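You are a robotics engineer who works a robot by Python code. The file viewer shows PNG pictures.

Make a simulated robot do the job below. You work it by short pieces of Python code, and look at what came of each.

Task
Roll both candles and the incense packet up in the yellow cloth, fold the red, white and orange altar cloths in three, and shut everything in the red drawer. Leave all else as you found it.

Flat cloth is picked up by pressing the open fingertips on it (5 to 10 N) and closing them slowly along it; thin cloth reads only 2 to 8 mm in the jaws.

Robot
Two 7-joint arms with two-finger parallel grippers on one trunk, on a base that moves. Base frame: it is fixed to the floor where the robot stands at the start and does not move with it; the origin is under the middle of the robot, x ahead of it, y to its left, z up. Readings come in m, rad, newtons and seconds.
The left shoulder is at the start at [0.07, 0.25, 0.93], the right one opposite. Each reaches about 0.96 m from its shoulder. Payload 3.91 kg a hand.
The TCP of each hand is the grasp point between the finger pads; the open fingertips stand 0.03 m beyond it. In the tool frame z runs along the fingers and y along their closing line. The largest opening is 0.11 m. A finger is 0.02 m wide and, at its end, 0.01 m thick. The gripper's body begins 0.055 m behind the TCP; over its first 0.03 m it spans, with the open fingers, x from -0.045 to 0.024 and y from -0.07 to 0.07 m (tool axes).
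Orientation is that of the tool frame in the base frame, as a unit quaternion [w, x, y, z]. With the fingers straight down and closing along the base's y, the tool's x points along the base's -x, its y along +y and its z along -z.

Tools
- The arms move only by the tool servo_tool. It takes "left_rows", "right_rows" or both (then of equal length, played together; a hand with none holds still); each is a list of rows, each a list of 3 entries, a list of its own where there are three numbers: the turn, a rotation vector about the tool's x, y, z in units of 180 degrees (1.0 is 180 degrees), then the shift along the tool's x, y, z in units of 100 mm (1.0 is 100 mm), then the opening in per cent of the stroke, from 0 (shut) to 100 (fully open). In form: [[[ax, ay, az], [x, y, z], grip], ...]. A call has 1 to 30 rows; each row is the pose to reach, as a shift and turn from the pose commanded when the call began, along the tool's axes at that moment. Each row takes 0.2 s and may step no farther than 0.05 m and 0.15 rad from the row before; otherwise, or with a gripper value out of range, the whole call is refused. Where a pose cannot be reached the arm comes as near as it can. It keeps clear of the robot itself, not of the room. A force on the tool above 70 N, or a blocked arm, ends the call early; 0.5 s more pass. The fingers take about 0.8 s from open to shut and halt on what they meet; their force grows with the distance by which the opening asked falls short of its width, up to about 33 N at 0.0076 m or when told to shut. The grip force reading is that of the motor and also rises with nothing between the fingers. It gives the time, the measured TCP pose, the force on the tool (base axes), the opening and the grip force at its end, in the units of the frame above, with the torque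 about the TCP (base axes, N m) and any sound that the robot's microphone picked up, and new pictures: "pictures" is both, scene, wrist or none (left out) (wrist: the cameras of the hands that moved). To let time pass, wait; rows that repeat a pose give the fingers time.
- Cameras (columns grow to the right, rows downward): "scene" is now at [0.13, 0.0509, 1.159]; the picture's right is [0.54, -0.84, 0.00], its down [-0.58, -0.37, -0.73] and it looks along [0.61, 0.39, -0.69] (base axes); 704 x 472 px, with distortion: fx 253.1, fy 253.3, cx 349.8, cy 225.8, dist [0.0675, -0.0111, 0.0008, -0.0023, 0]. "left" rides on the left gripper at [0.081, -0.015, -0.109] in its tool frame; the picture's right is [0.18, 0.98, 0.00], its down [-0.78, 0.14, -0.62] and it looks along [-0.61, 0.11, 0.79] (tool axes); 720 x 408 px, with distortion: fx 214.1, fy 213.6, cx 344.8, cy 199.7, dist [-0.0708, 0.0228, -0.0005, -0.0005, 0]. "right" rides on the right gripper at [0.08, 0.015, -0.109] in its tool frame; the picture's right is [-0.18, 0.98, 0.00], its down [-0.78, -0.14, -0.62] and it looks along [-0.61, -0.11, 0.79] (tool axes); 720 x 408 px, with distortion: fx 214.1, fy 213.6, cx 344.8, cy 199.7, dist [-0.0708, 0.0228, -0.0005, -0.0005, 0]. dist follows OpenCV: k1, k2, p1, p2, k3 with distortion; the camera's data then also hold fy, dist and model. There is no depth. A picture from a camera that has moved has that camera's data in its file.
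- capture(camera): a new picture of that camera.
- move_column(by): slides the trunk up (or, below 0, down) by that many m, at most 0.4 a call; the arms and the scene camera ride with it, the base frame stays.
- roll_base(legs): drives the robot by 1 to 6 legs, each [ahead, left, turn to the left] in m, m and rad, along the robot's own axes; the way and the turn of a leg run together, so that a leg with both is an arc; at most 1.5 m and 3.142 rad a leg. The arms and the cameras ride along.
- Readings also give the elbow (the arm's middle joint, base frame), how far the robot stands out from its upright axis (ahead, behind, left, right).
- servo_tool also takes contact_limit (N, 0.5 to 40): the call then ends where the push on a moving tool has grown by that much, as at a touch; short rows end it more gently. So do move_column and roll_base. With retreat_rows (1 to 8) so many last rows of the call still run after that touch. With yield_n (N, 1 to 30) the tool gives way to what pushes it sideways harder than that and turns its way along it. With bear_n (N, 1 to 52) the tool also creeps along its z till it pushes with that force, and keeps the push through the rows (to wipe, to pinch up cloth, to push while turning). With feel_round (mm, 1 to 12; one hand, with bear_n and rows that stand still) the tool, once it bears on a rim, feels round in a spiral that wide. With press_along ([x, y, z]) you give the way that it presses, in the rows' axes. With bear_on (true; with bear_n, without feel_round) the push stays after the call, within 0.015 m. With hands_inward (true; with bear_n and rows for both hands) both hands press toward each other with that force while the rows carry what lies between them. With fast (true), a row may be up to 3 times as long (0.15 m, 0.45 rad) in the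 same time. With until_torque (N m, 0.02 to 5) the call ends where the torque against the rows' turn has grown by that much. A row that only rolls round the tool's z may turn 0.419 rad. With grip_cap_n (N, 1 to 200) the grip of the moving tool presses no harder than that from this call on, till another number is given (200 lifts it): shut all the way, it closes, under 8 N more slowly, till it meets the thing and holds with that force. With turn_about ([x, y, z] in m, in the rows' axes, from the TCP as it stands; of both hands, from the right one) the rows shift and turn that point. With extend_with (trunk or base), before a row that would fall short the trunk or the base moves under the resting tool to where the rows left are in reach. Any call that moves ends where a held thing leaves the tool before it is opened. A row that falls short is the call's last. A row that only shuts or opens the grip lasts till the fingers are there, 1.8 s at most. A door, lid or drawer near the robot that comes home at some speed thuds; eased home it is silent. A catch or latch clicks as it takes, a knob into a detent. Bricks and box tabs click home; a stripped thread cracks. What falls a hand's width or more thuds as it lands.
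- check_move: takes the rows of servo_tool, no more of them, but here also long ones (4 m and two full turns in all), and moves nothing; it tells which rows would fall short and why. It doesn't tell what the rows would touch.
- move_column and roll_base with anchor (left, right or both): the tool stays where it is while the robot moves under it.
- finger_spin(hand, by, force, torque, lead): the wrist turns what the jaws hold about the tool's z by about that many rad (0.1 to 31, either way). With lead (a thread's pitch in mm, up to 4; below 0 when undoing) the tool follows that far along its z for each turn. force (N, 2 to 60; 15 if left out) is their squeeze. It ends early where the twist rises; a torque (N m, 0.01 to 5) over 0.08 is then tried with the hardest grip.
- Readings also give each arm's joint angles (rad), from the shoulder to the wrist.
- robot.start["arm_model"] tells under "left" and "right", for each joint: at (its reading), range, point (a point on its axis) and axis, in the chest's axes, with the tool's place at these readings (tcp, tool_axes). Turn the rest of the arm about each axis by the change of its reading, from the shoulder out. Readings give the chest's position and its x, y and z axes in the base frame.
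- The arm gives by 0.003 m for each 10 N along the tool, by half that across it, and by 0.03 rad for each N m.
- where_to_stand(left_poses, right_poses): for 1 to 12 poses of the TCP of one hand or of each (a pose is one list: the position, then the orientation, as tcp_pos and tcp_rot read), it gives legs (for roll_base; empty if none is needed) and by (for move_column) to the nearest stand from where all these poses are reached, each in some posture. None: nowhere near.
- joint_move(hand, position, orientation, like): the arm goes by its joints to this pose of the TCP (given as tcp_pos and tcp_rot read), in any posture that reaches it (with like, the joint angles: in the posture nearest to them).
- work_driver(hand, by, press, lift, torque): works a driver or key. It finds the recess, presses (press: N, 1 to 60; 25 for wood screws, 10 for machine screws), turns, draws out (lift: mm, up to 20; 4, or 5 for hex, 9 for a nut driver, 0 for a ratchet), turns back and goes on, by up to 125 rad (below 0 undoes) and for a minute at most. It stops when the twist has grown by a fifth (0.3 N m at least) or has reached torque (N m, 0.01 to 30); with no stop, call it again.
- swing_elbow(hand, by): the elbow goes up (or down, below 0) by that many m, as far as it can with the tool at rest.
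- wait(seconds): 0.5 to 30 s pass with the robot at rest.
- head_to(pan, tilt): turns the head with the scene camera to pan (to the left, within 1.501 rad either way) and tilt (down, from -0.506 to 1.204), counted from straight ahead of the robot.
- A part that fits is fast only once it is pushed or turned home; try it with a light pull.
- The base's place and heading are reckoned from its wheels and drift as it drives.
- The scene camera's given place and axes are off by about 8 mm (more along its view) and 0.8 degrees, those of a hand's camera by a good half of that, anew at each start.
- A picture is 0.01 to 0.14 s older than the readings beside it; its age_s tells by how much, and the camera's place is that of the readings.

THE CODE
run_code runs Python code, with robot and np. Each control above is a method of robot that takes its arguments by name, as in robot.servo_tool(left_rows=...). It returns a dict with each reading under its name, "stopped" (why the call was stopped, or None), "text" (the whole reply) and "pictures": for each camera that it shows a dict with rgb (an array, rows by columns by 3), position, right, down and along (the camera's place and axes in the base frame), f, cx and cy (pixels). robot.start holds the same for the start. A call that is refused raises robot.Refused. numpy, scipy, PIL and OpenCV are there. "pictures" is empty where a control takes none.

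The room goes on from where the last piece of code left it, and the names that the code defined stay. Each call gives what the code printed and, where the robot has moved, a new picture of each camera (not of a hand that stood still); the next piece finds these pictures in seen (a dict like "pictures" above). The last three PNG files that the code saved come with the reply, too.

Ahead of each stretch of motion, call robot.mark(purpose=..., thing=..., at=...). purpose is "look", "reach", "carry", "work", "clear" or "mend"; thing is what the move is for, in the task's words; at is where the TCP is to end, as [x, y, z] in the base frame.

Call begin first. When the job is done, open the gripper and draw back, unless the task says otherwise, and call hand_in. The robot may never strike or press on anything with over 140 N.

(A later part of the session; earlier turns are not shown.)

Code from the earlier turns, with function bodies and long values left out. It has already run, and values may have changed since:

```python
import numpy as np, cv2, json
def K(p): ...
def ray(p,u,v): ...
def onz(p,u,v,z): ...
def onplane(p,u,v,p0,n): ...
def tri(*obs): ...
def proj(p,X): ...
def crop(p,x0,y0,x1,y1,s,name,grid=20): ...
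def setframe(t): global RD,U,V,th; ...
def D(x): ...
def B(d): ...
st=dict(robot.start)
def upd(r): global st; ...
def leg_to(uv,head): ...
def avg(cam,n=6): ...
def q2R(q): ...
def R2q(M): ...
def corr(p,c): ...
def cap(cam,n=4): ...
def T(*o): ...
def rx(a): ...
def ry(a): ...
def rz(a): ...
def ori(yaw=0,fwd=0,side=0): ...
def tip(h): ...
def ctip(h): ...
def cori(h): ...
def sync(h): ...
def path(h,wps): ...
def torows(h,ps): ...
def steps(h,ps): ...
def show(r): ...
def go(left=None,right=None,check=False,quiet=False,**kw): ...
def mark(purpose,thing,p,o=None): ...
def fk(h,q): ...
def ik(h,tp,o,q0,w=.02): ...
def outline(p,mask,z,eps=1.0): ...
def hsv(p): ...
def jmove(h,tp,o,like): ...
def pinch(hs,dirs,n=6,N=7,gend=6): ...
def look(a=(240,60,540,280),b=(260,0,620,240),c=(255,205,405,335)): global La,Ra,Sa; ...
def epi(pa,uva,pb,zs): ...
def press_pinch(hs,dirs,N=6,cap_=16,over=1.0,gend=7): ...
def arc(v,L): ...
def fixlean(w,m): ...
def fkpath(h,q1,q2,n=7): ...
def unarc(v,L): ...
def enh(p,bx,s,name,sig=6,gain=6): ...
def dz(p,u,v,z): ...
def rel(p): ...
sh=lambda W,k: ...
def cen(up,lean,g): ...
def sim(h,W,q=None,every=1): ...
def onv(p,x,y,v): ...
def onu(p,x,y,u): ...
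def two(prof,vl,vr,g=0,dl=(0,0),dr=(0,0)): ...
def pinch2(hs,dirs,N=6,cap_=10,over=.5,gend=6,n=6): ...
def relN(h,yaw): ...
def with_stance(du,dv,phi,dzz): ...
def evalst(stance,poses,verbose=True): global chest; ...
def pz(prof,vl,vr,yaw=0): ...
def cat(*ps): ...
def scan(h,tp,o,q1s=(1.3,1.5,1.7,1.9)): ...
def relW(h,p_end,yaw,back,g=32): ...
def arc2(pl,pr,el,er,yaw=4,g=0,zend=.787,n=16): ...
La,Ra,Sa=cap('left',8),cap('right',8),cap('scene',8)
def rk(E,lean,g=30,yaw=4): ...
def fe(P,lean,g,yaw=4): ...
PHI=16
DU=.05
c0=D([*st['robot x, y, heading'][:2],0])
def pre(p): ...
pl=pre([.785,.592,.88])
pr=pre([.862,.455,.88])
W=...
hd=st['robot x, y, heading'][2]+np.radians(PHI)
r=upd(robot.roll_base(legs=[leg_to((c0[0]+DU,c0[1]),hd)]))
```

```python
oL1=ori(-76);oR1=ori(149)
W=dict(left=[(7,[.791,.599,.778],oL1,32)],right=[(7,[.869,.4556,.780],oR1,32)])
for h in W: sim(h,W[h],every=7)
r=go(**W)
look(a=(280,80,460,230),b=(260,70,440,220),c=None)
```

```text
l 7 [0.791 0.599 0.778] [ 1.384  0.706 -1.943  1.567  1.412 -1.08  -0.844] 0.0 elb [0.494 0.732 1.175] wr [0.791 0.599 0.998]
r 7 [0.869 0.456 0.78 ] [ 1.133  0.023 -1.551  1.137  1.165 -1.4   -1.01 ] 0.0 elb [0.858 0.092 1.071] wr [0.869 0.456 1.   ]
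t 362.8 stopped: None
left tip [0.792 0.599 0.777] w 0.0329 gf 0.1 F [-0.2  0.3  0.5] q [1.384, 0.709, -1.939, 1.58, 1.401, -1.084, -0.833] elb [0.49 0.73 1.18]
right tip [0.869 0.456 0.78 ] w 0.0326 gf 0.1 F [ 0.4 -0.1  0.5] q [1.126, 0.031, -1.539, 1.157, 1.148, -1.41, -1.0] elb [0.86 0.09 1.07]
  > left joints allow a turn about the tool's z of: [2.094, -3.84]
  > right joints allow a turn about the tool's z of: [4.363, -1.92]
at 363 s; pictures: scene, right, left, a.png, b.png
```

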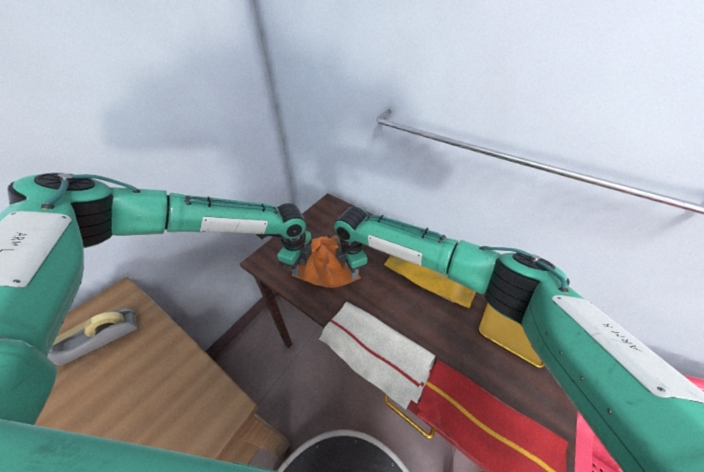

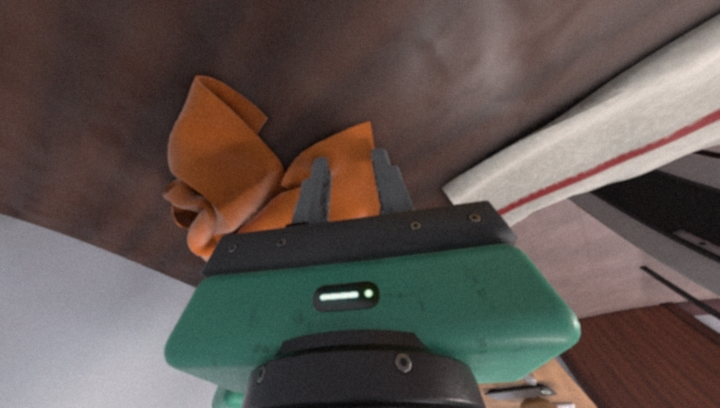

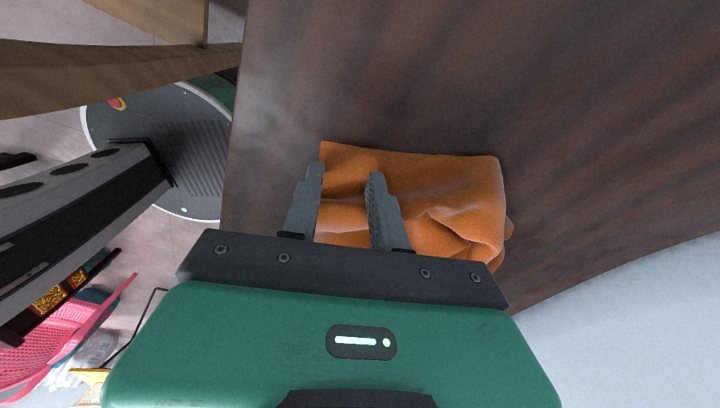

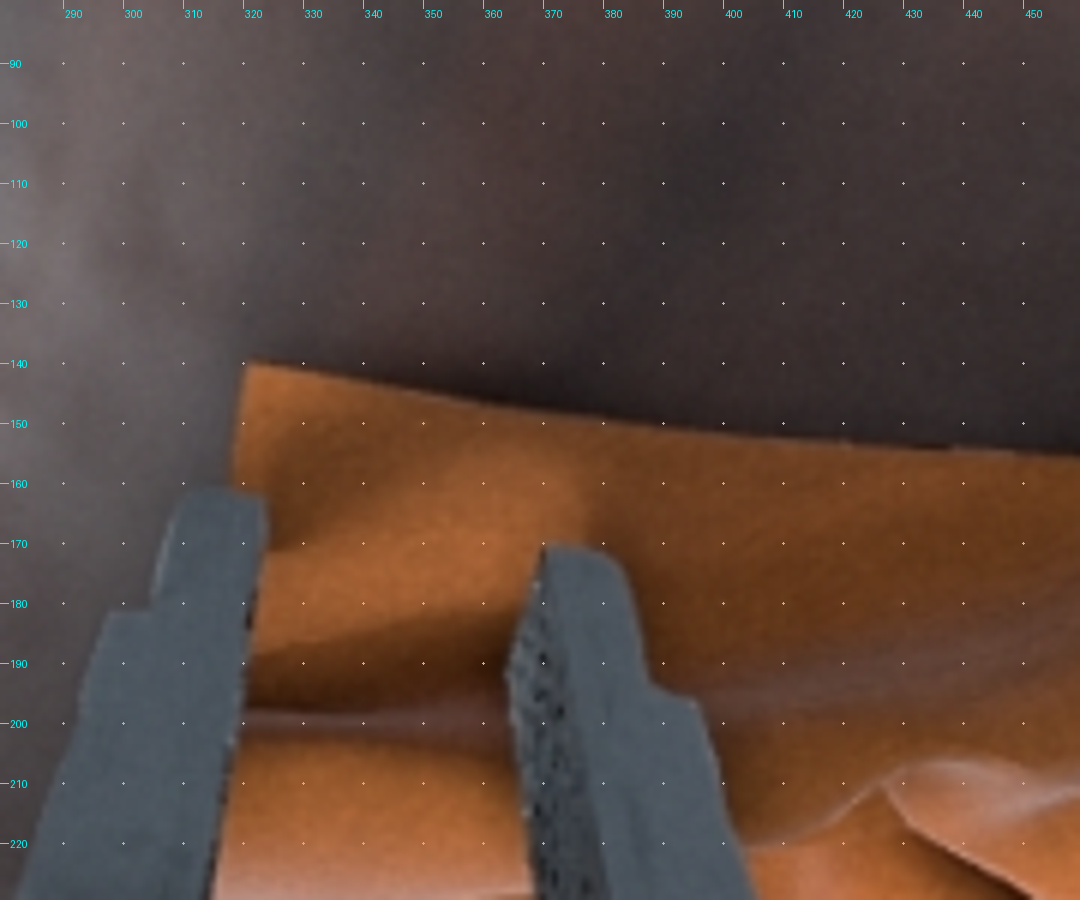

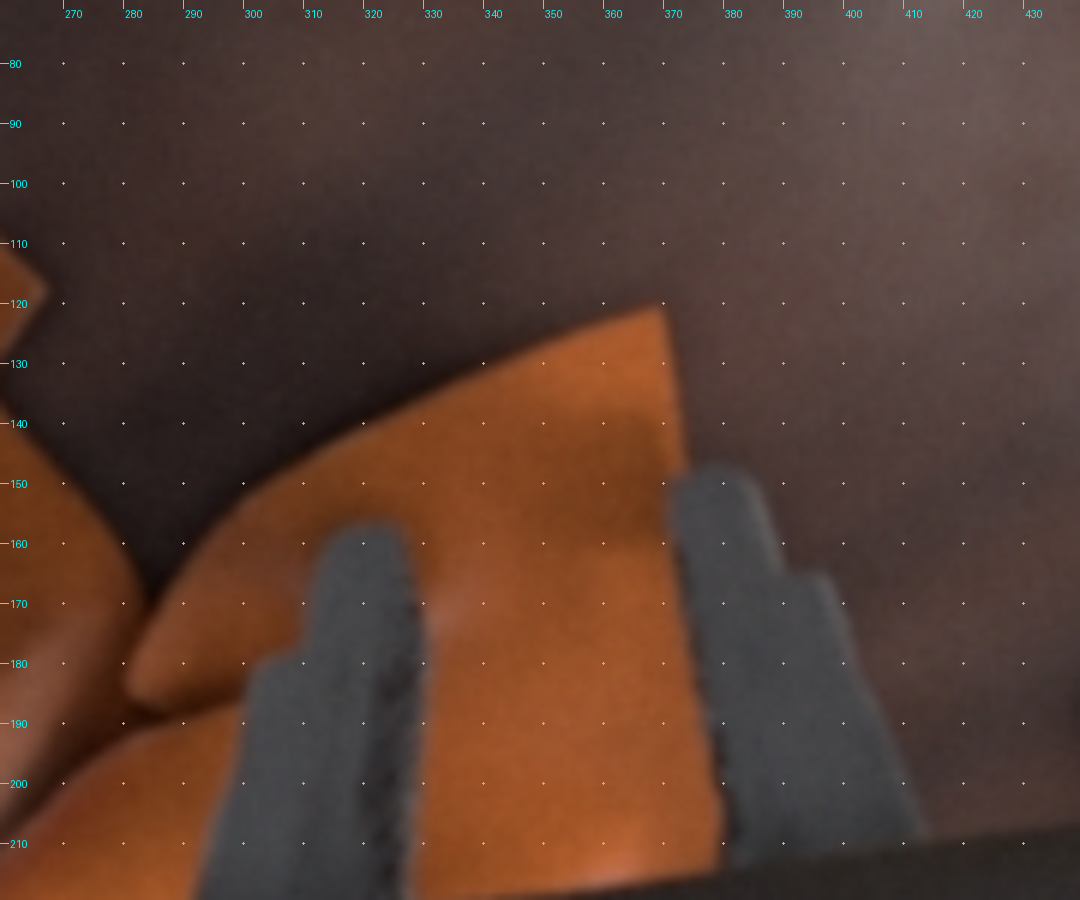

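```python
for h,p,px,yw in(('left',La,[(320.5,139.5),(318,160),(375,149)],14),('right',Ra,[(370,120),(374,147),(325,138)],59)):
    print(h,[(rz(-yw)@(dz(p,*x,.763)-tip(h)))[:2].round(4).tolist() for x in px])
```

```text
left [[-0.0198, 0.0192], [-0.02, 0.002], [0.0218, 0.0189]]
right [[-0.0212, -0.0207], [-0.0218, 0.0021], [0.0162, -0.013]]
at 363 s; pictures: none, as the robot has not moved
```

```python
pl=ctip('left');pr=ctip('right')
r=go(left=[(3,[pl[0]-.001,pl[1],.7655],oL1,32)],right=[(3,[pr[0],pr[1],.764],oR1,32)],quiet=True);print(r['stopped'])
r=go(left=[(3,None,None,32),(10,None,None,6),(12,None,None,0)],right=[(3,None,None,32),(10,None,None,6),(12,None,None,0)],bear_n=7,grip_cap_n=12)
look(a=(280,80,460,230),b=(260,70,440,220),c=None)
```

```text
None
t 369.6 stopped: None
left tip [0.791 0.599 0.765] w 0.0019 gf 14.0 F [-0.4 -0.5  7.5] q [1.356, 0.702, -1.932, 1.555, 1.393, -1.07, -0.84] elb [0.49 0.73 1.17]
right tip [0.87  0.456 0.762] w 0.0022 gf 13.9 F [0.9 0.7 6.3] q [1.101, 0.019, -1.541, 1.115, 1.133, -1.382, -1.021] elb [0.85 0.09 1.06]
  > left joints allow a turn about the tool's z of: [2.094, -3.84]
  > right joints allow a turn about the tool's z of: [4.363, -1.92]
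at 370 s; pictures: scene, right, left, a.png, b.png
```

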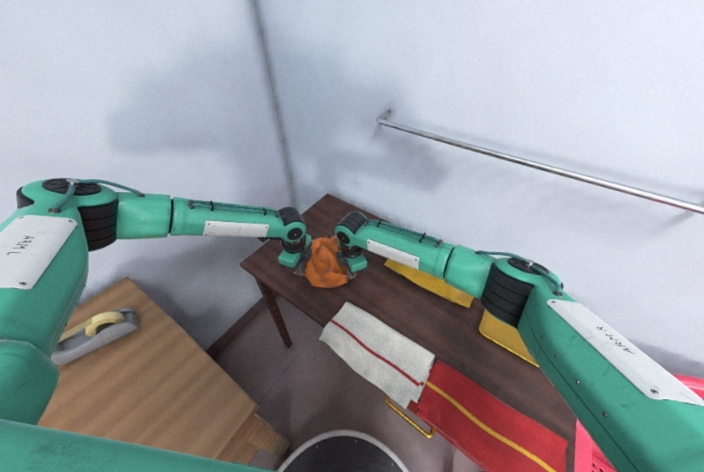

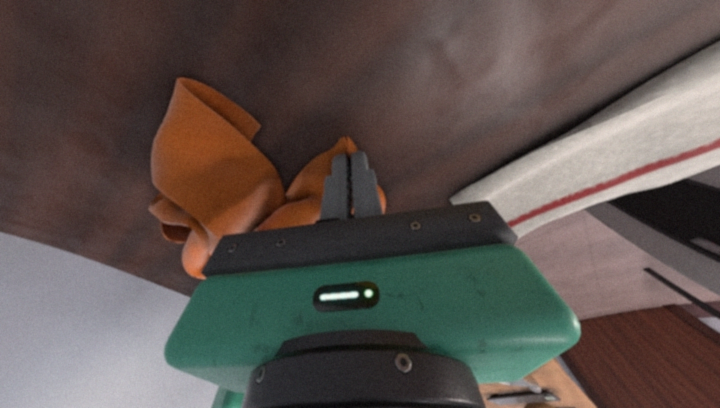

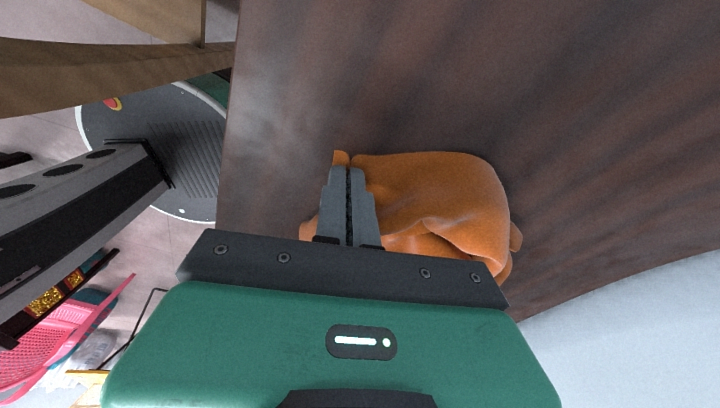

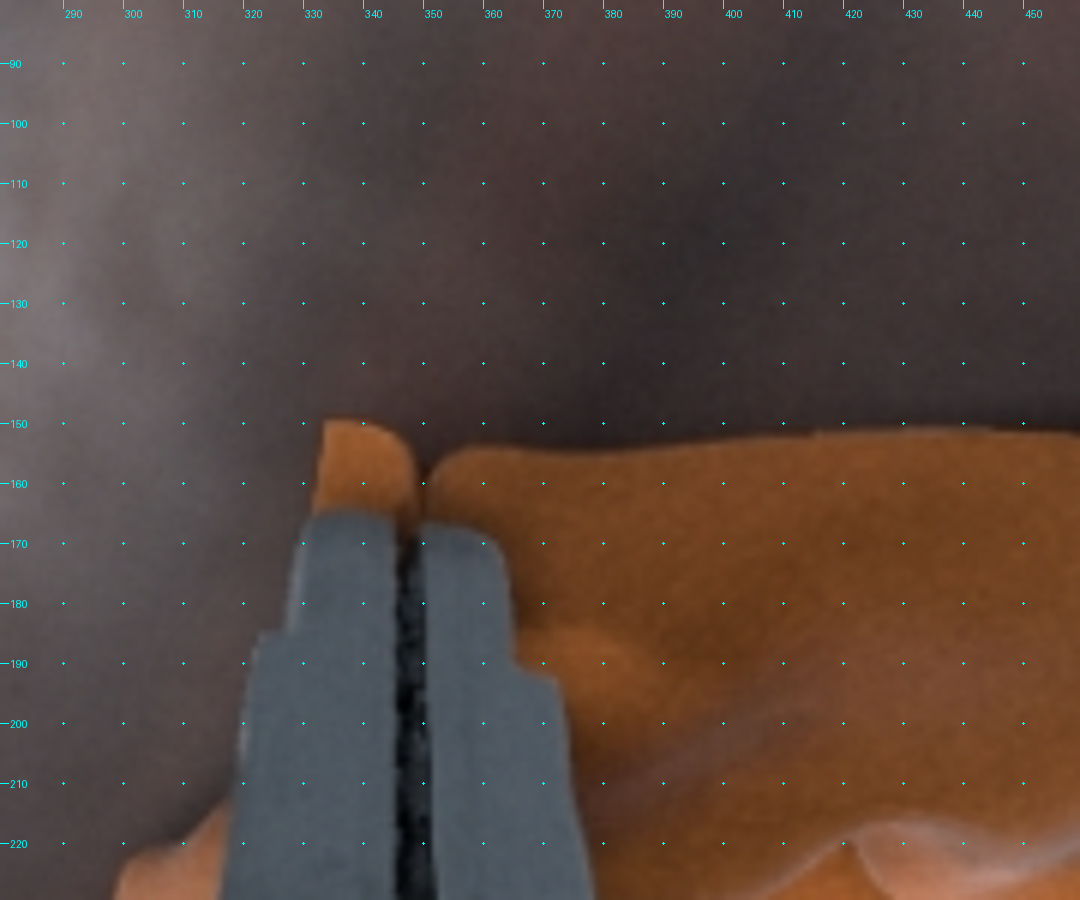

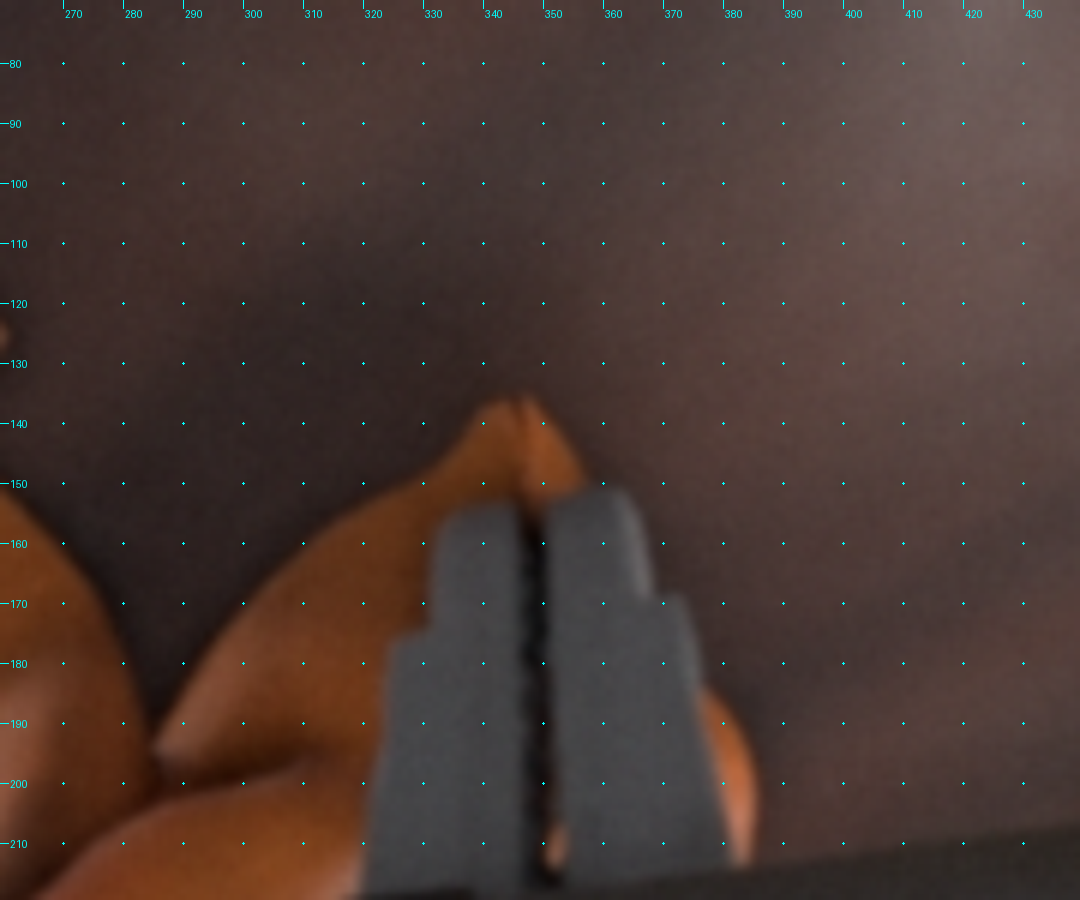

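```python
mark('work','orange cloth',[.93,.667,1.14],ori(-90,40))
W=dict(left=[(3,[.796,.602,.80],oL1,0),(12,[.875,.667,.98],ori(-90,18),0)],right=[(3,[.870,.456,.80],ori(143),0),(12,[.875,.472,.98],ori(98,18),0)])
for h in W: sim(h,W[h],every=4)
r=go(**W);sync('left');sync('right')
look(a=(160,60,560,260),b=(160,60,560,260),c=(240,160,440,320))
```

```text
l 4 [0.801 0.605 0.817] [ 1.431  0.739 -1.906  1.609  1.419 -1.118 -0.873] 0.0 elb [0.484 0.739 1.192] wr [0.793 0.605 1.037]
l 8 [0.845 0.641 0.919] [ 1.561  0.798 -1.83   1.611  1.474 -1.146 -1.063] 0.0 elb [0.467 0.75  1.234] wr [0.806 0.639 1.136]
l 12 [0.875 0.667 0.98 ] [ 1.617  0.837 -1.772  1.586  1.498 -1.104 -1.239] 0.0 elb [0.452 0.755 1.25 ] wr [0.807 0.667 1.189]
r 4 [0.87  0.457 0.818] [ 1.154  0.045 -1.498  1.221  1.126 -1.468 -0.782] 0.0 elb [0.864 0.086 1.08 ] wr [0.863 0.454 1.038]
r 8 [0.873 0.465 0.92 ] [ 1.259  0.048 -1.429  1.377  1.062 -1.629 -0.332] 0.0 elb [0.879 0.091 1.12 ] wr [0.835 0.459 1.136]
r 12 [0.875 0.472 0.98 ] [ 1.324  0.001 -1.393  1.411  0.985 -1.77   0.052] 0.0 elb [0.877 0.111 1.146] wr [0.807 0.472 1.189]
t 372.5 stopped: None
left tip [0.875 0.667 0.977] w 0.0019 gf 13.9 F [ 0.2 -0.4  0.5] q [1.611, 0.84, -1.761, 1.604, 1.48, -1.114, -1.223] elb [0.45 0.76 1.25]
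right tip [0.875 0.473 0.977] w 0.0022 gf 14.1 F [-0.3 -0.2  0. ] q [1.319, 0.007, -1.391, 1.426, 0.981, -1.775, 0.051] elb [0.88 0.11 1.15]
  > left joints allow a turn about the tool's z of: [1.745, -4.189]
  > right joints allow a turn about the tool's z of: [3.142, -3.142]
at 373 s; pictures: scene, right, left, a.png, b.png, c.png
```

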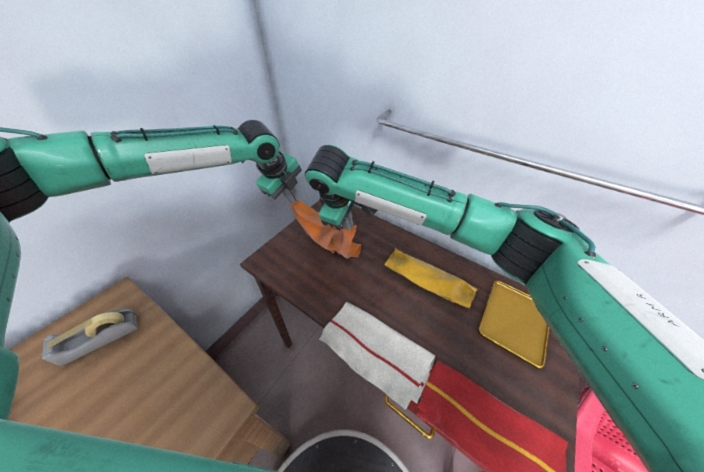

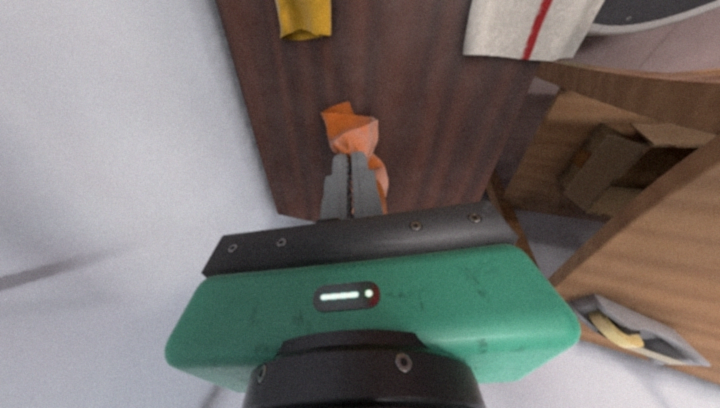

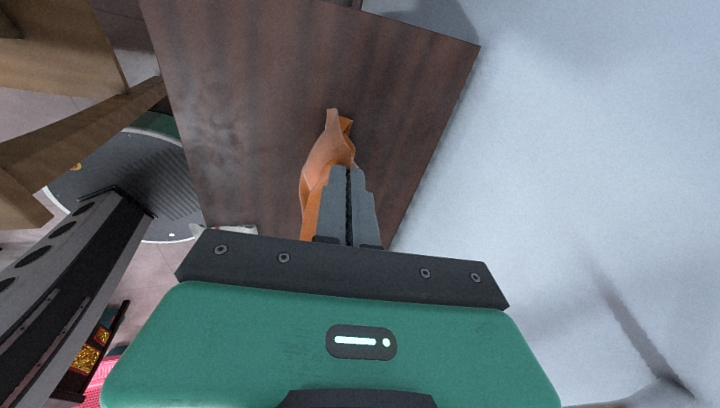

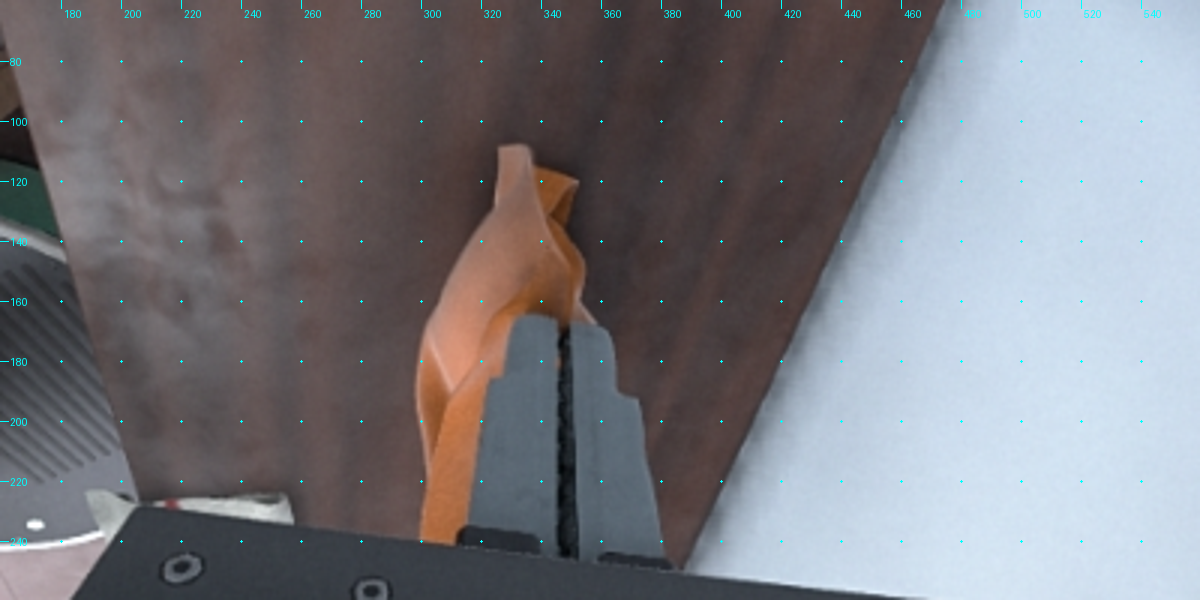

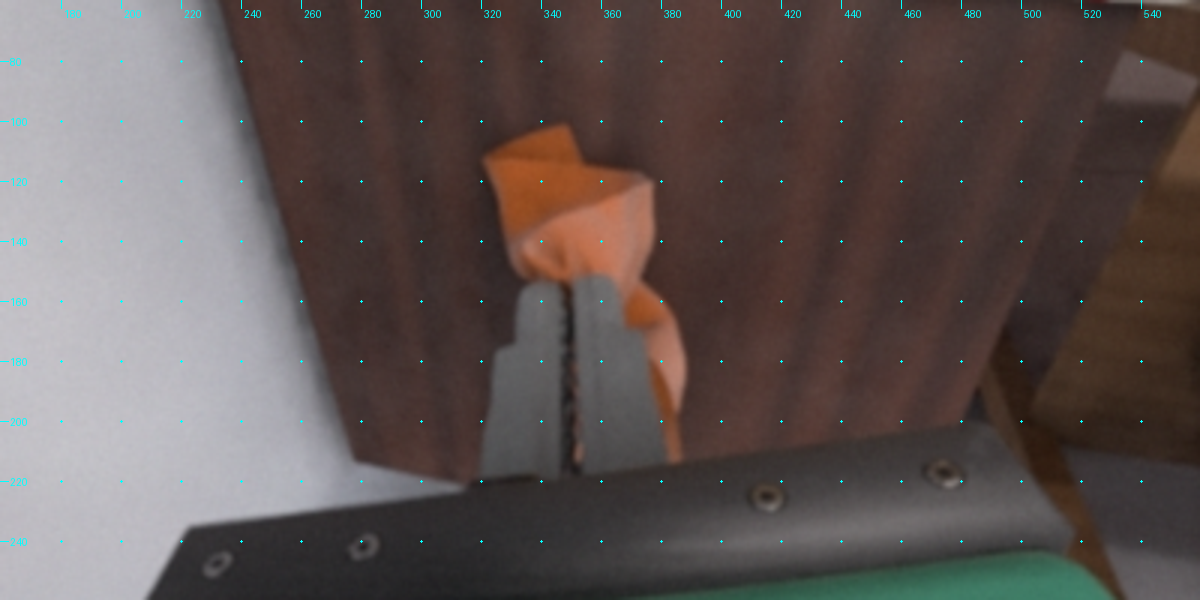

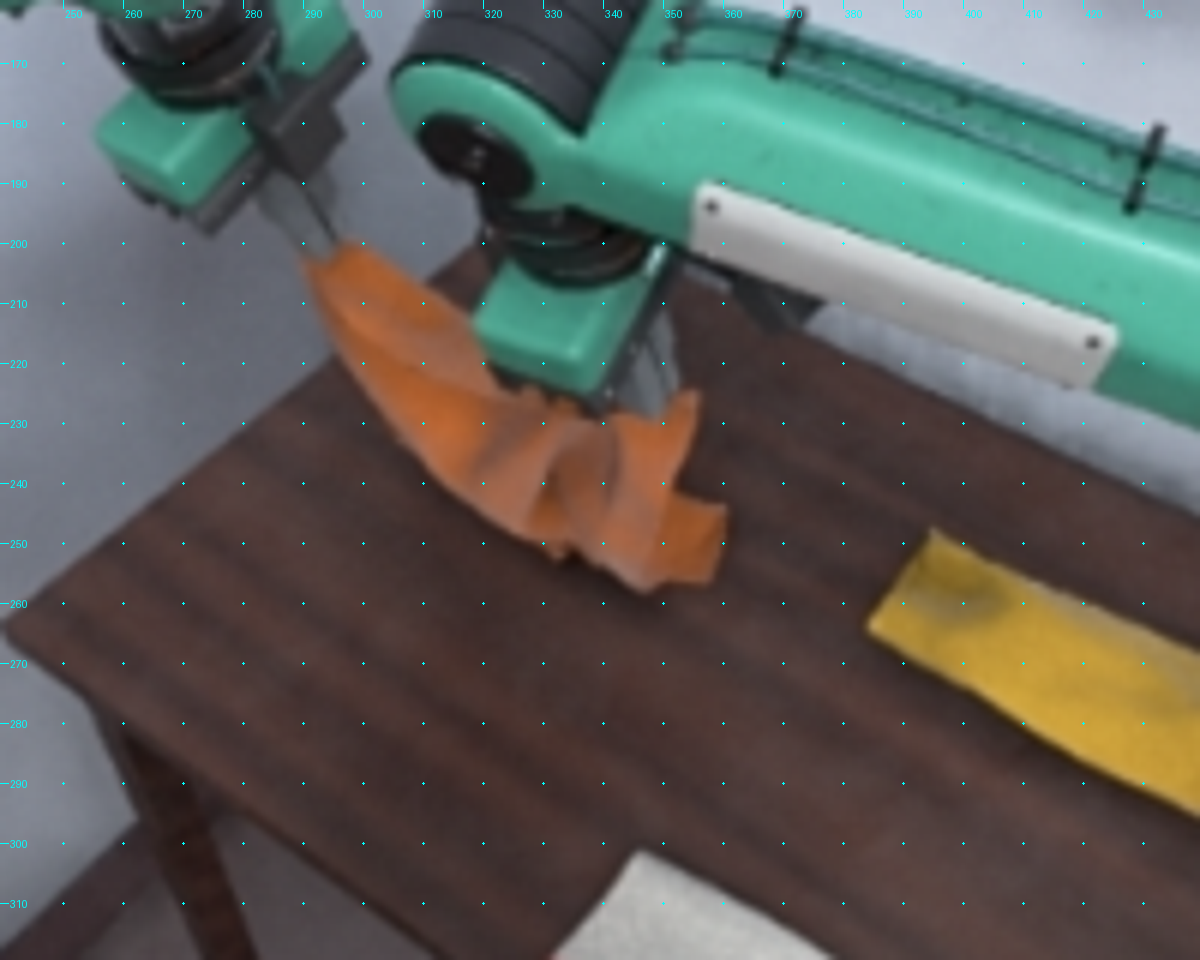

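```python
W=dict(left=[(10,[.965,.675,1.15],ori(-90,45),0)],right=[(10,[.965,.467,1.15],ori(97,45),0)])
for h in W: sim(h,W[h],every=5)
r=go(**W)
look(a=(160,60,560,260),b=(160,60,560,260),c=(240,110,440,290))
```

```text
l 5 [0.92  0.671 1.064] [ 1.667  0.855 -1.683  1.599  1.45  -1.007 -1.221] 0.0 elb [0.446 0.759 1.266] wr [0.805 0.671 1.251]
l 10 [0.965 0.675 1.15 ] [ 1.71   0.844 -1.609  1.563  1.41  -0.886 -1.211] 0.0 elb [0.449 0.757 1.28 ] wr [0.809 0.675 1.306]
r 5 [0.92  0.47  1.064] [ 1.466  0.012 -1.414  1.438  0.898 -1.836  0.033] 0.0 elb [0.888 0.112 1.202] wr [0.805 0.47  1.251]
r 10 [0.965 0.467 1.15 ] [ 1.608  0.024 -1.448  1.427  0.801 -1.858 -0.013] 0.0 elb [0.892 0.109 1.258] wr [0.809 0.467 1.306]
t 375.4 stopped: None
left tip [0.964 0.675 1.15 ] w 0.0019 gf 13.4 F [ 0.8 -0.8  0.2] q [1.737, 0.85, -1.634, 1.576, 1.422, -0.878, -1.203] elb [0.44 0.76 1.28]
right tip [0.965 0.467 1.15 ] w 0.0022 gf 14.3 F [-0.2 -0.8  0.2] q [1.663, 0.035, -1.504, 1.443, 0.873, -1.829, 0.031] elb [0.89 0.1  1.28]
  > left joints allow a turn about the tool's z of: [1.745, -4.189]
  > right joints allow a turn about the tool's z of: [3.142, -3.142]
at 376 s; pictures: scene, right, left, a.png, b.png, c.png
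```

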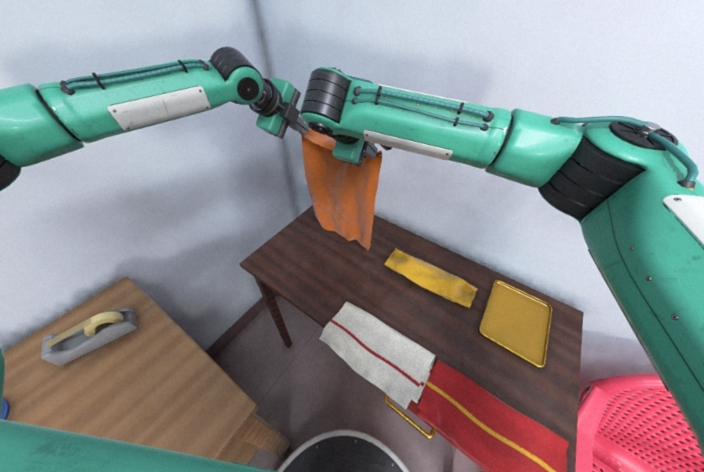

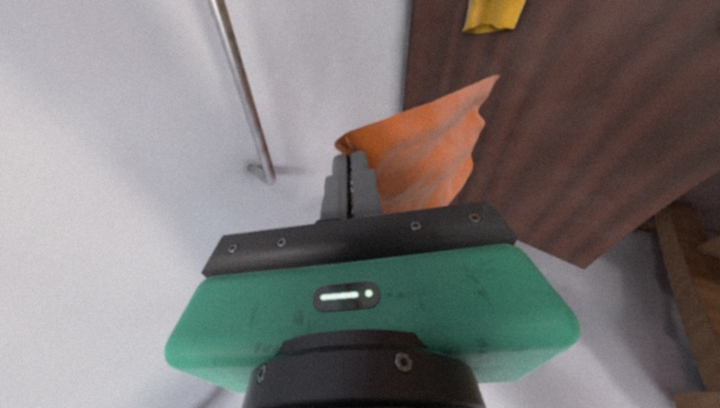

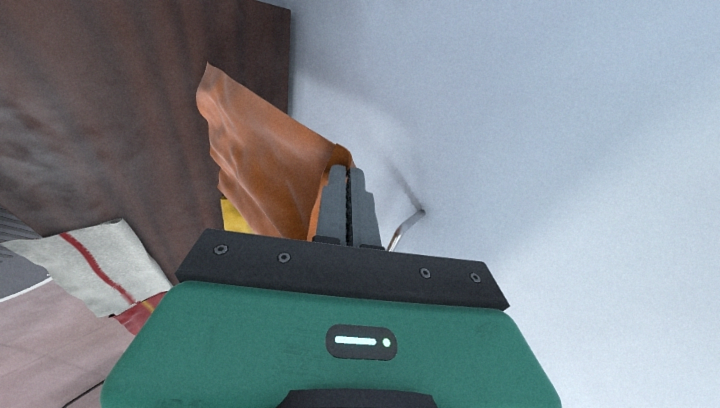

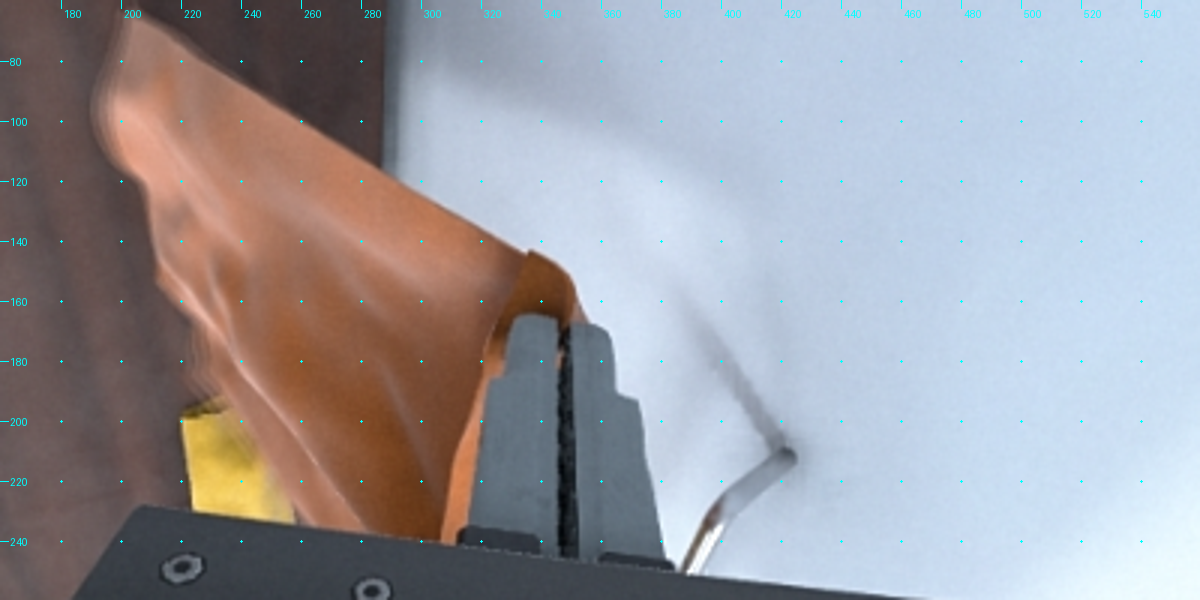

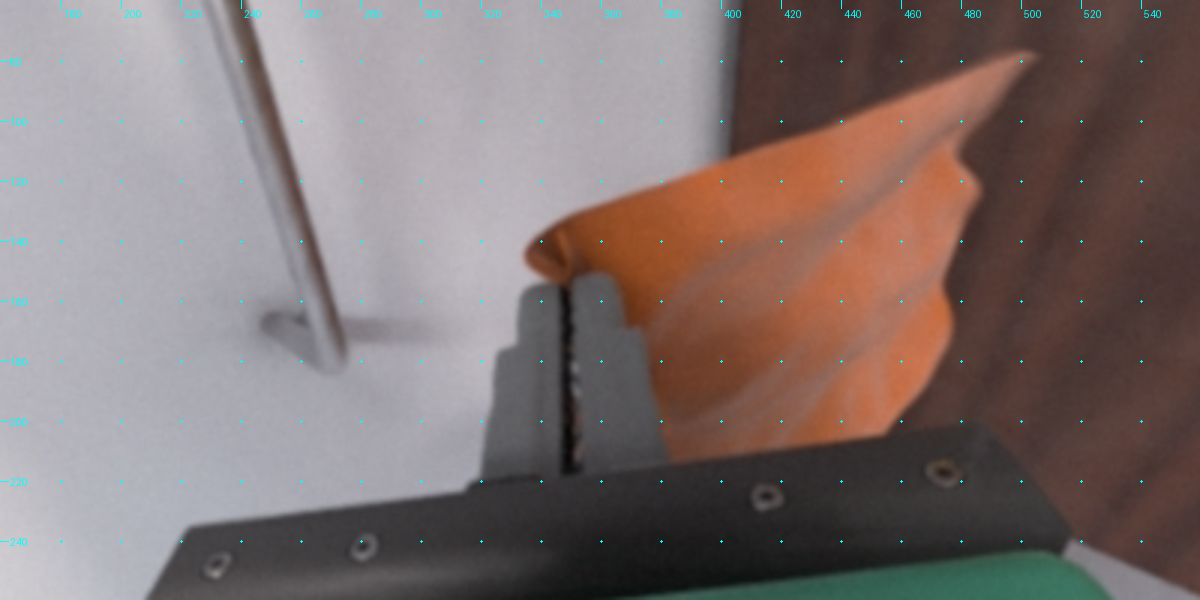

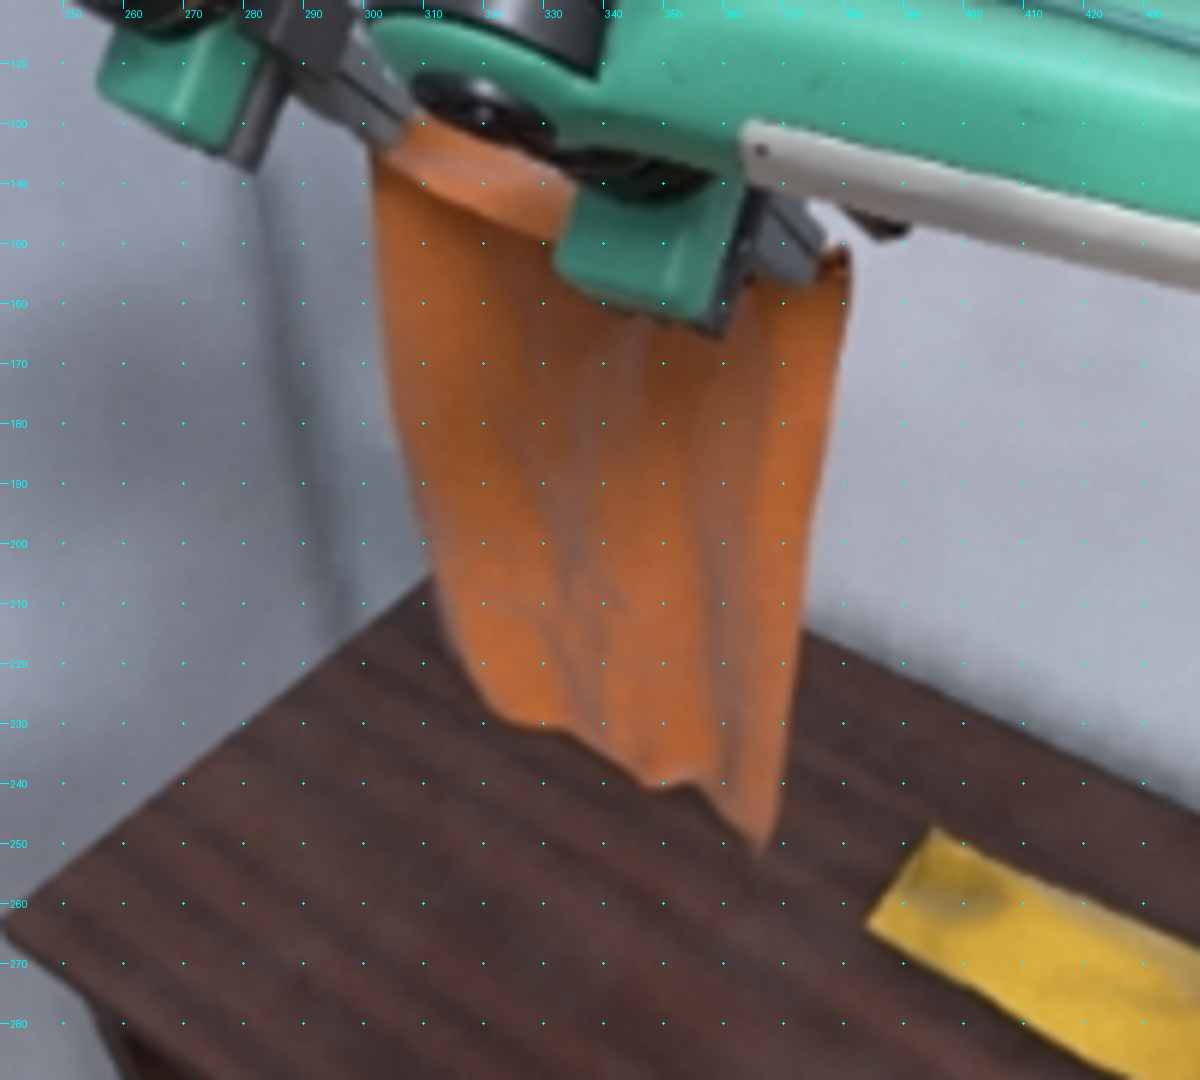

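```python
import time
time.sleep(2)
La,Ra,Sa=cap('left',2),cap('right',2),cap('scene',4)
crop(La,170,40,380,250,5,'a.png',10);crop(Ra,320,50,530,230,5,'b.png',10);crop(Sa,280,110,400,270,7,'c.png',10)
print(tip('left'),tip('right'))
```

```text
[0.964 0.675 1.15 ] [0.965 0.467 1.15 ]
at 378 s; pictures: a.png, b.png, c.png
```

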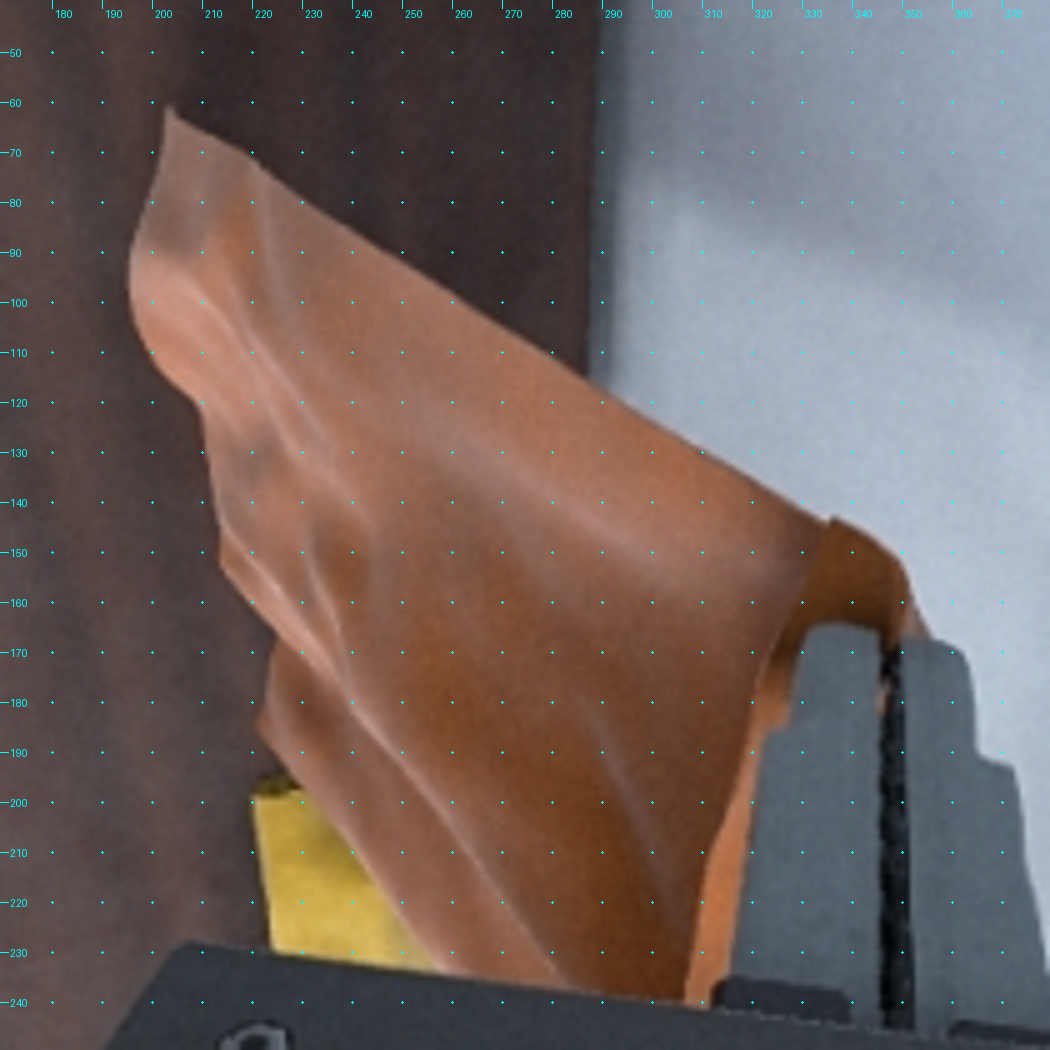

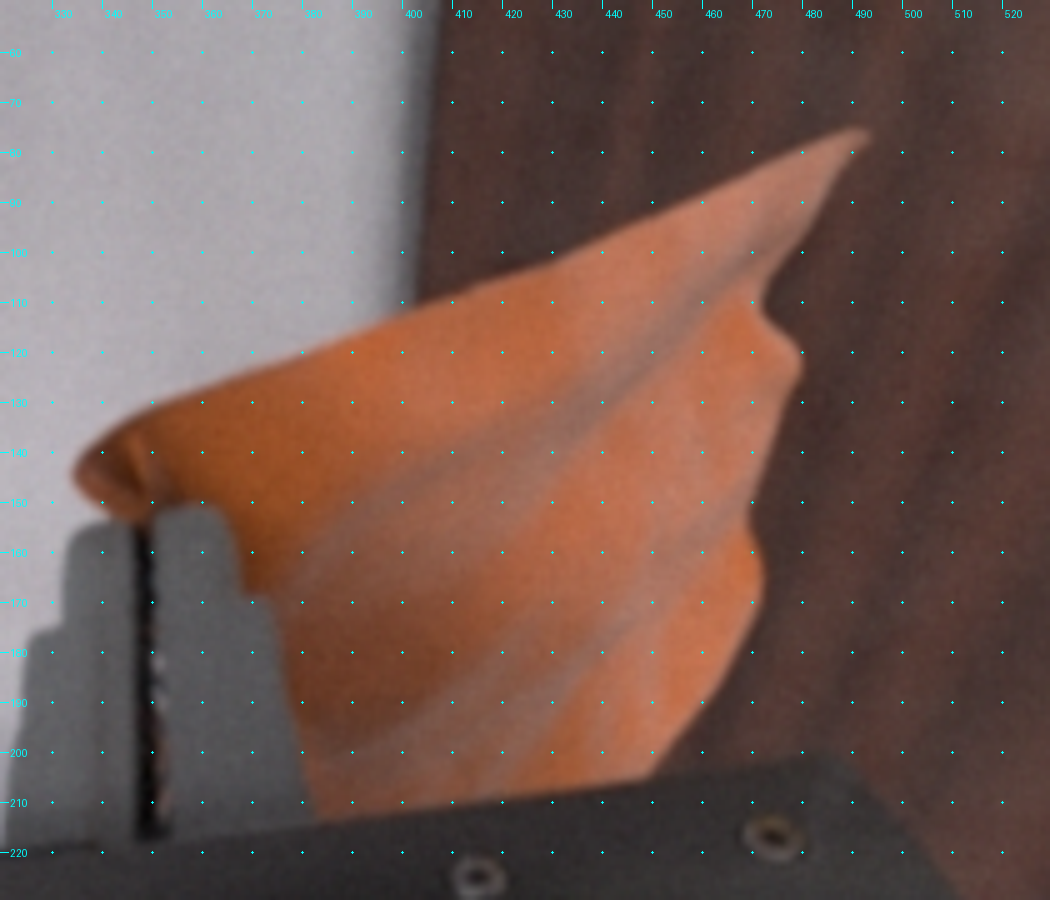

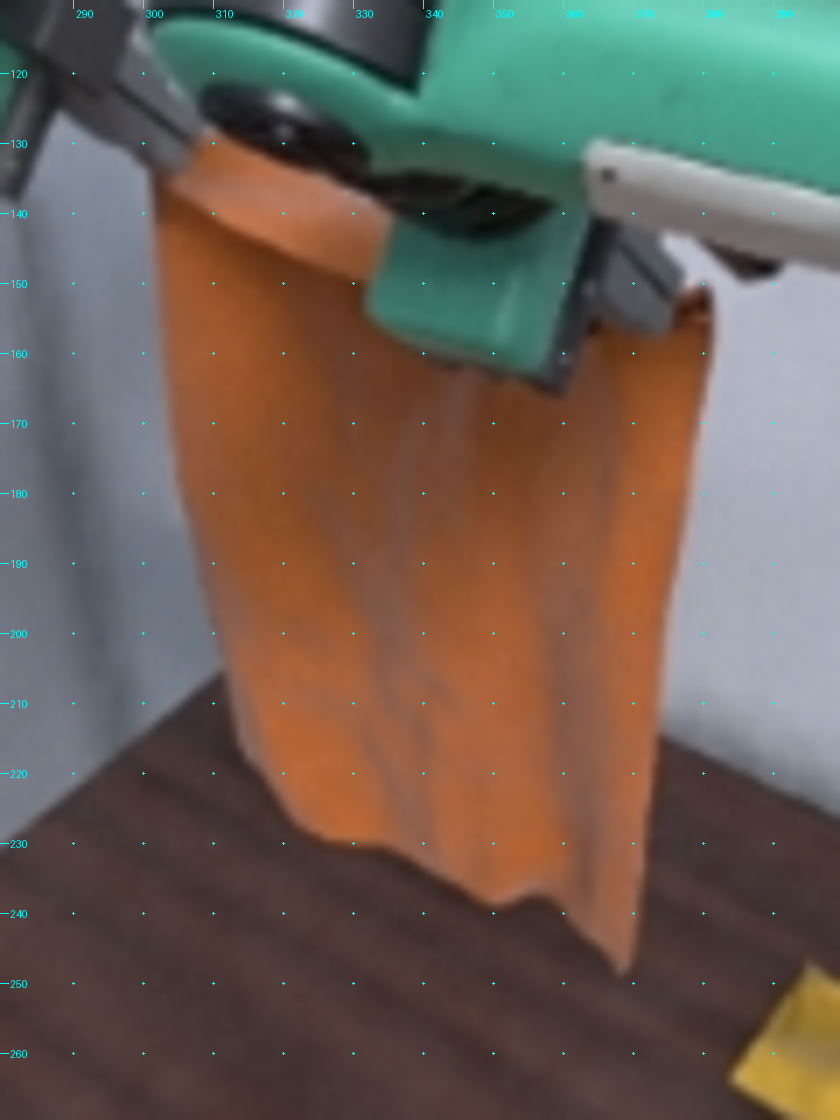

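```python
print('R',T((Sa,368.5,248.5),(Ra,493,77)),T((La,221,185),(Ra,493,77)))
print('L',T((Sa,314,216),(La,203,61)))
print('mid',T((Sa,350,239),(Ra,480,122)),T((La,213.5,152),(Ra,480,122)),T((Sa,324,229),(La,196,100)))
```

```text
R (array([0.964, 0.453, 0.808]), [0.0023, 0.0023]) (array([0.967, 0.455, 0.809]), [0.0046, 0.0046])
L (array([0.978, 0.694, 0.812]), [0.0022, 0.0022])
mid (array([0.963, 0.527, 0.808]), [0.0027, 0.0027]) (array([0.968, 0.532, 0.802]), [0.0043, 0.0043]) (array([0.959, 0.632, 0.797]), [0.003, 0.003])
at 378 s; pictures: none, as the robot has not moved
```

```python
VL,VR=.680,.462
def both(prof,yl=0,yr=0,vl=None,vr=None,g=0):
    vl=VL if vl is None else vl;vr=VR if vr is None else vr
    yr=np.broadcast_to(yr,len(prof))
    return dict(left=[(p[0],[p[1],vl,p[2]],ori(-90+yl,p[3]),g) for p in prof],right=[(p[0],[p[1],vr,p[2]],ori(90+y,p[3]),g) for p,y in zip(prof,yr)])
W=both([(7,1.005,1.124,45),(9,1.005,1.123,45),(11,.965,1.109,42),(13,.90,1.088,33),(15,.83,1.055,22),(18,.76,1.0,10),(23,.69,.94,0)],yr=[6,6,7,8,8,7,3])
for h in W: sim(h,W[h],every=3)
go(**W,check=True)
```

```text
l 3 [0.981 0.677 1.14 ] [ 1.713  0.807 -1.639  1.509  1.427 -0.857 -1.229] 0.0 elb [0.463 0.751 1.279] wr [0.825 0.677 1.296]
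l 6 [1.003 0.68  1.126] [ 1.686  0.756 -1.641  1.43   1.434 -0.83  -1.26 ] 0.0 elb [0.482 0.744 1.273] wr [0.847 0.68  1.282]
l 9 [1.005 0.68  1.123] [ 1.681  0.751 -1.642  1.422  1.433 -0.825 -1.262] 0.0 elb [0.484 0.743 1.271] wr [0.849 0.68  1.279]
l 12 [0.935 0.68  1.1  ] [ 1.706  0.871 -1.675  1.591  1.454 -0.941 -1.232] 0.0 elb [0.439 0.76  1.274] wr [0.801 0.68  1.274]
l 15 [0.83  0.68  1.055] [ 1.734  0.998 -1.736  1.757  1.529 -1.161 -1.237] 0.0 elb [0.389 0.772 1.274] wr [0.748 0.68  1.259]
l 18 [0.76 0.68 1.  ] [ 1.707  1.056 -1.804  1.829  1.549 -1.276 -1.24 ] 0.0 elb [0.367 0.776 1.264] wr [0.722 0.68  1.217]
l 21 [0.706 0.68  0.954] [ 1.663  1.12  -1.86   1.898  1.518 -1.295 -1.234] 0.0 elb [0.342 0.779 1.251] wr [0.691 0.68  1.174]
r 3 [0.981 0.465 1.14 ] [ 1.647  0.041 -1.519  1.406  0.856 -1.788  0.011] 0.0 elb [0.894 0.102 1.27 ] wr [0.825 0.465 1.296]
r 6 [1.003 0.462 1.126] [ 1.628  0.059 -1.534  1.375  0.836 -1.741 -0.007] 0.0 elb [0.898 0.096 1.262] wr [0.847 0.462 1.282]
r 9 [1.005 0.462 1.123] [ 1.624  0.061 -1.537  1.372  0.833 -1.735 -0.006] 0.0 elb [0.898 0.095 1.26 ] wr [0.849 0.462 1.279]
r 12 [0.935 0.462 1.1  ] [ 1.58   0.035 -1.49   1.471  0.929 -1.823  0.068] 0.0 elb [0.894 0.105 1.244] wr [0.801 0.462 1.274]
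r 15 [0.83  0.462 1.055] [ 1.464 -0.017 -1.403  1.561  1.094 -1.886  0.205] 0.0 elb [0.883 0.122 1.199] wr [0.748 0.462 1.259]
r 18 [0.76  0.462 1.   ] [ 1.328 -0.048 -1.38   1.595  1.166 -1.85   0.307] 0.0 elb [0.869 0.129 1.147] wr [0.722 0.462 1.217]
r 21 [0.706 0.462 0.954] [ 1.223 -0.081 -1.404  1.617  1.163 -1.807  0.413] 0.0 elb [0.851 0.135 1.106] wr [0.691 0.462 1.174]
left steps 0.037 0.096
right steps 0.037 0.096
every row is in reach
at 378 s; pictures: scene
```

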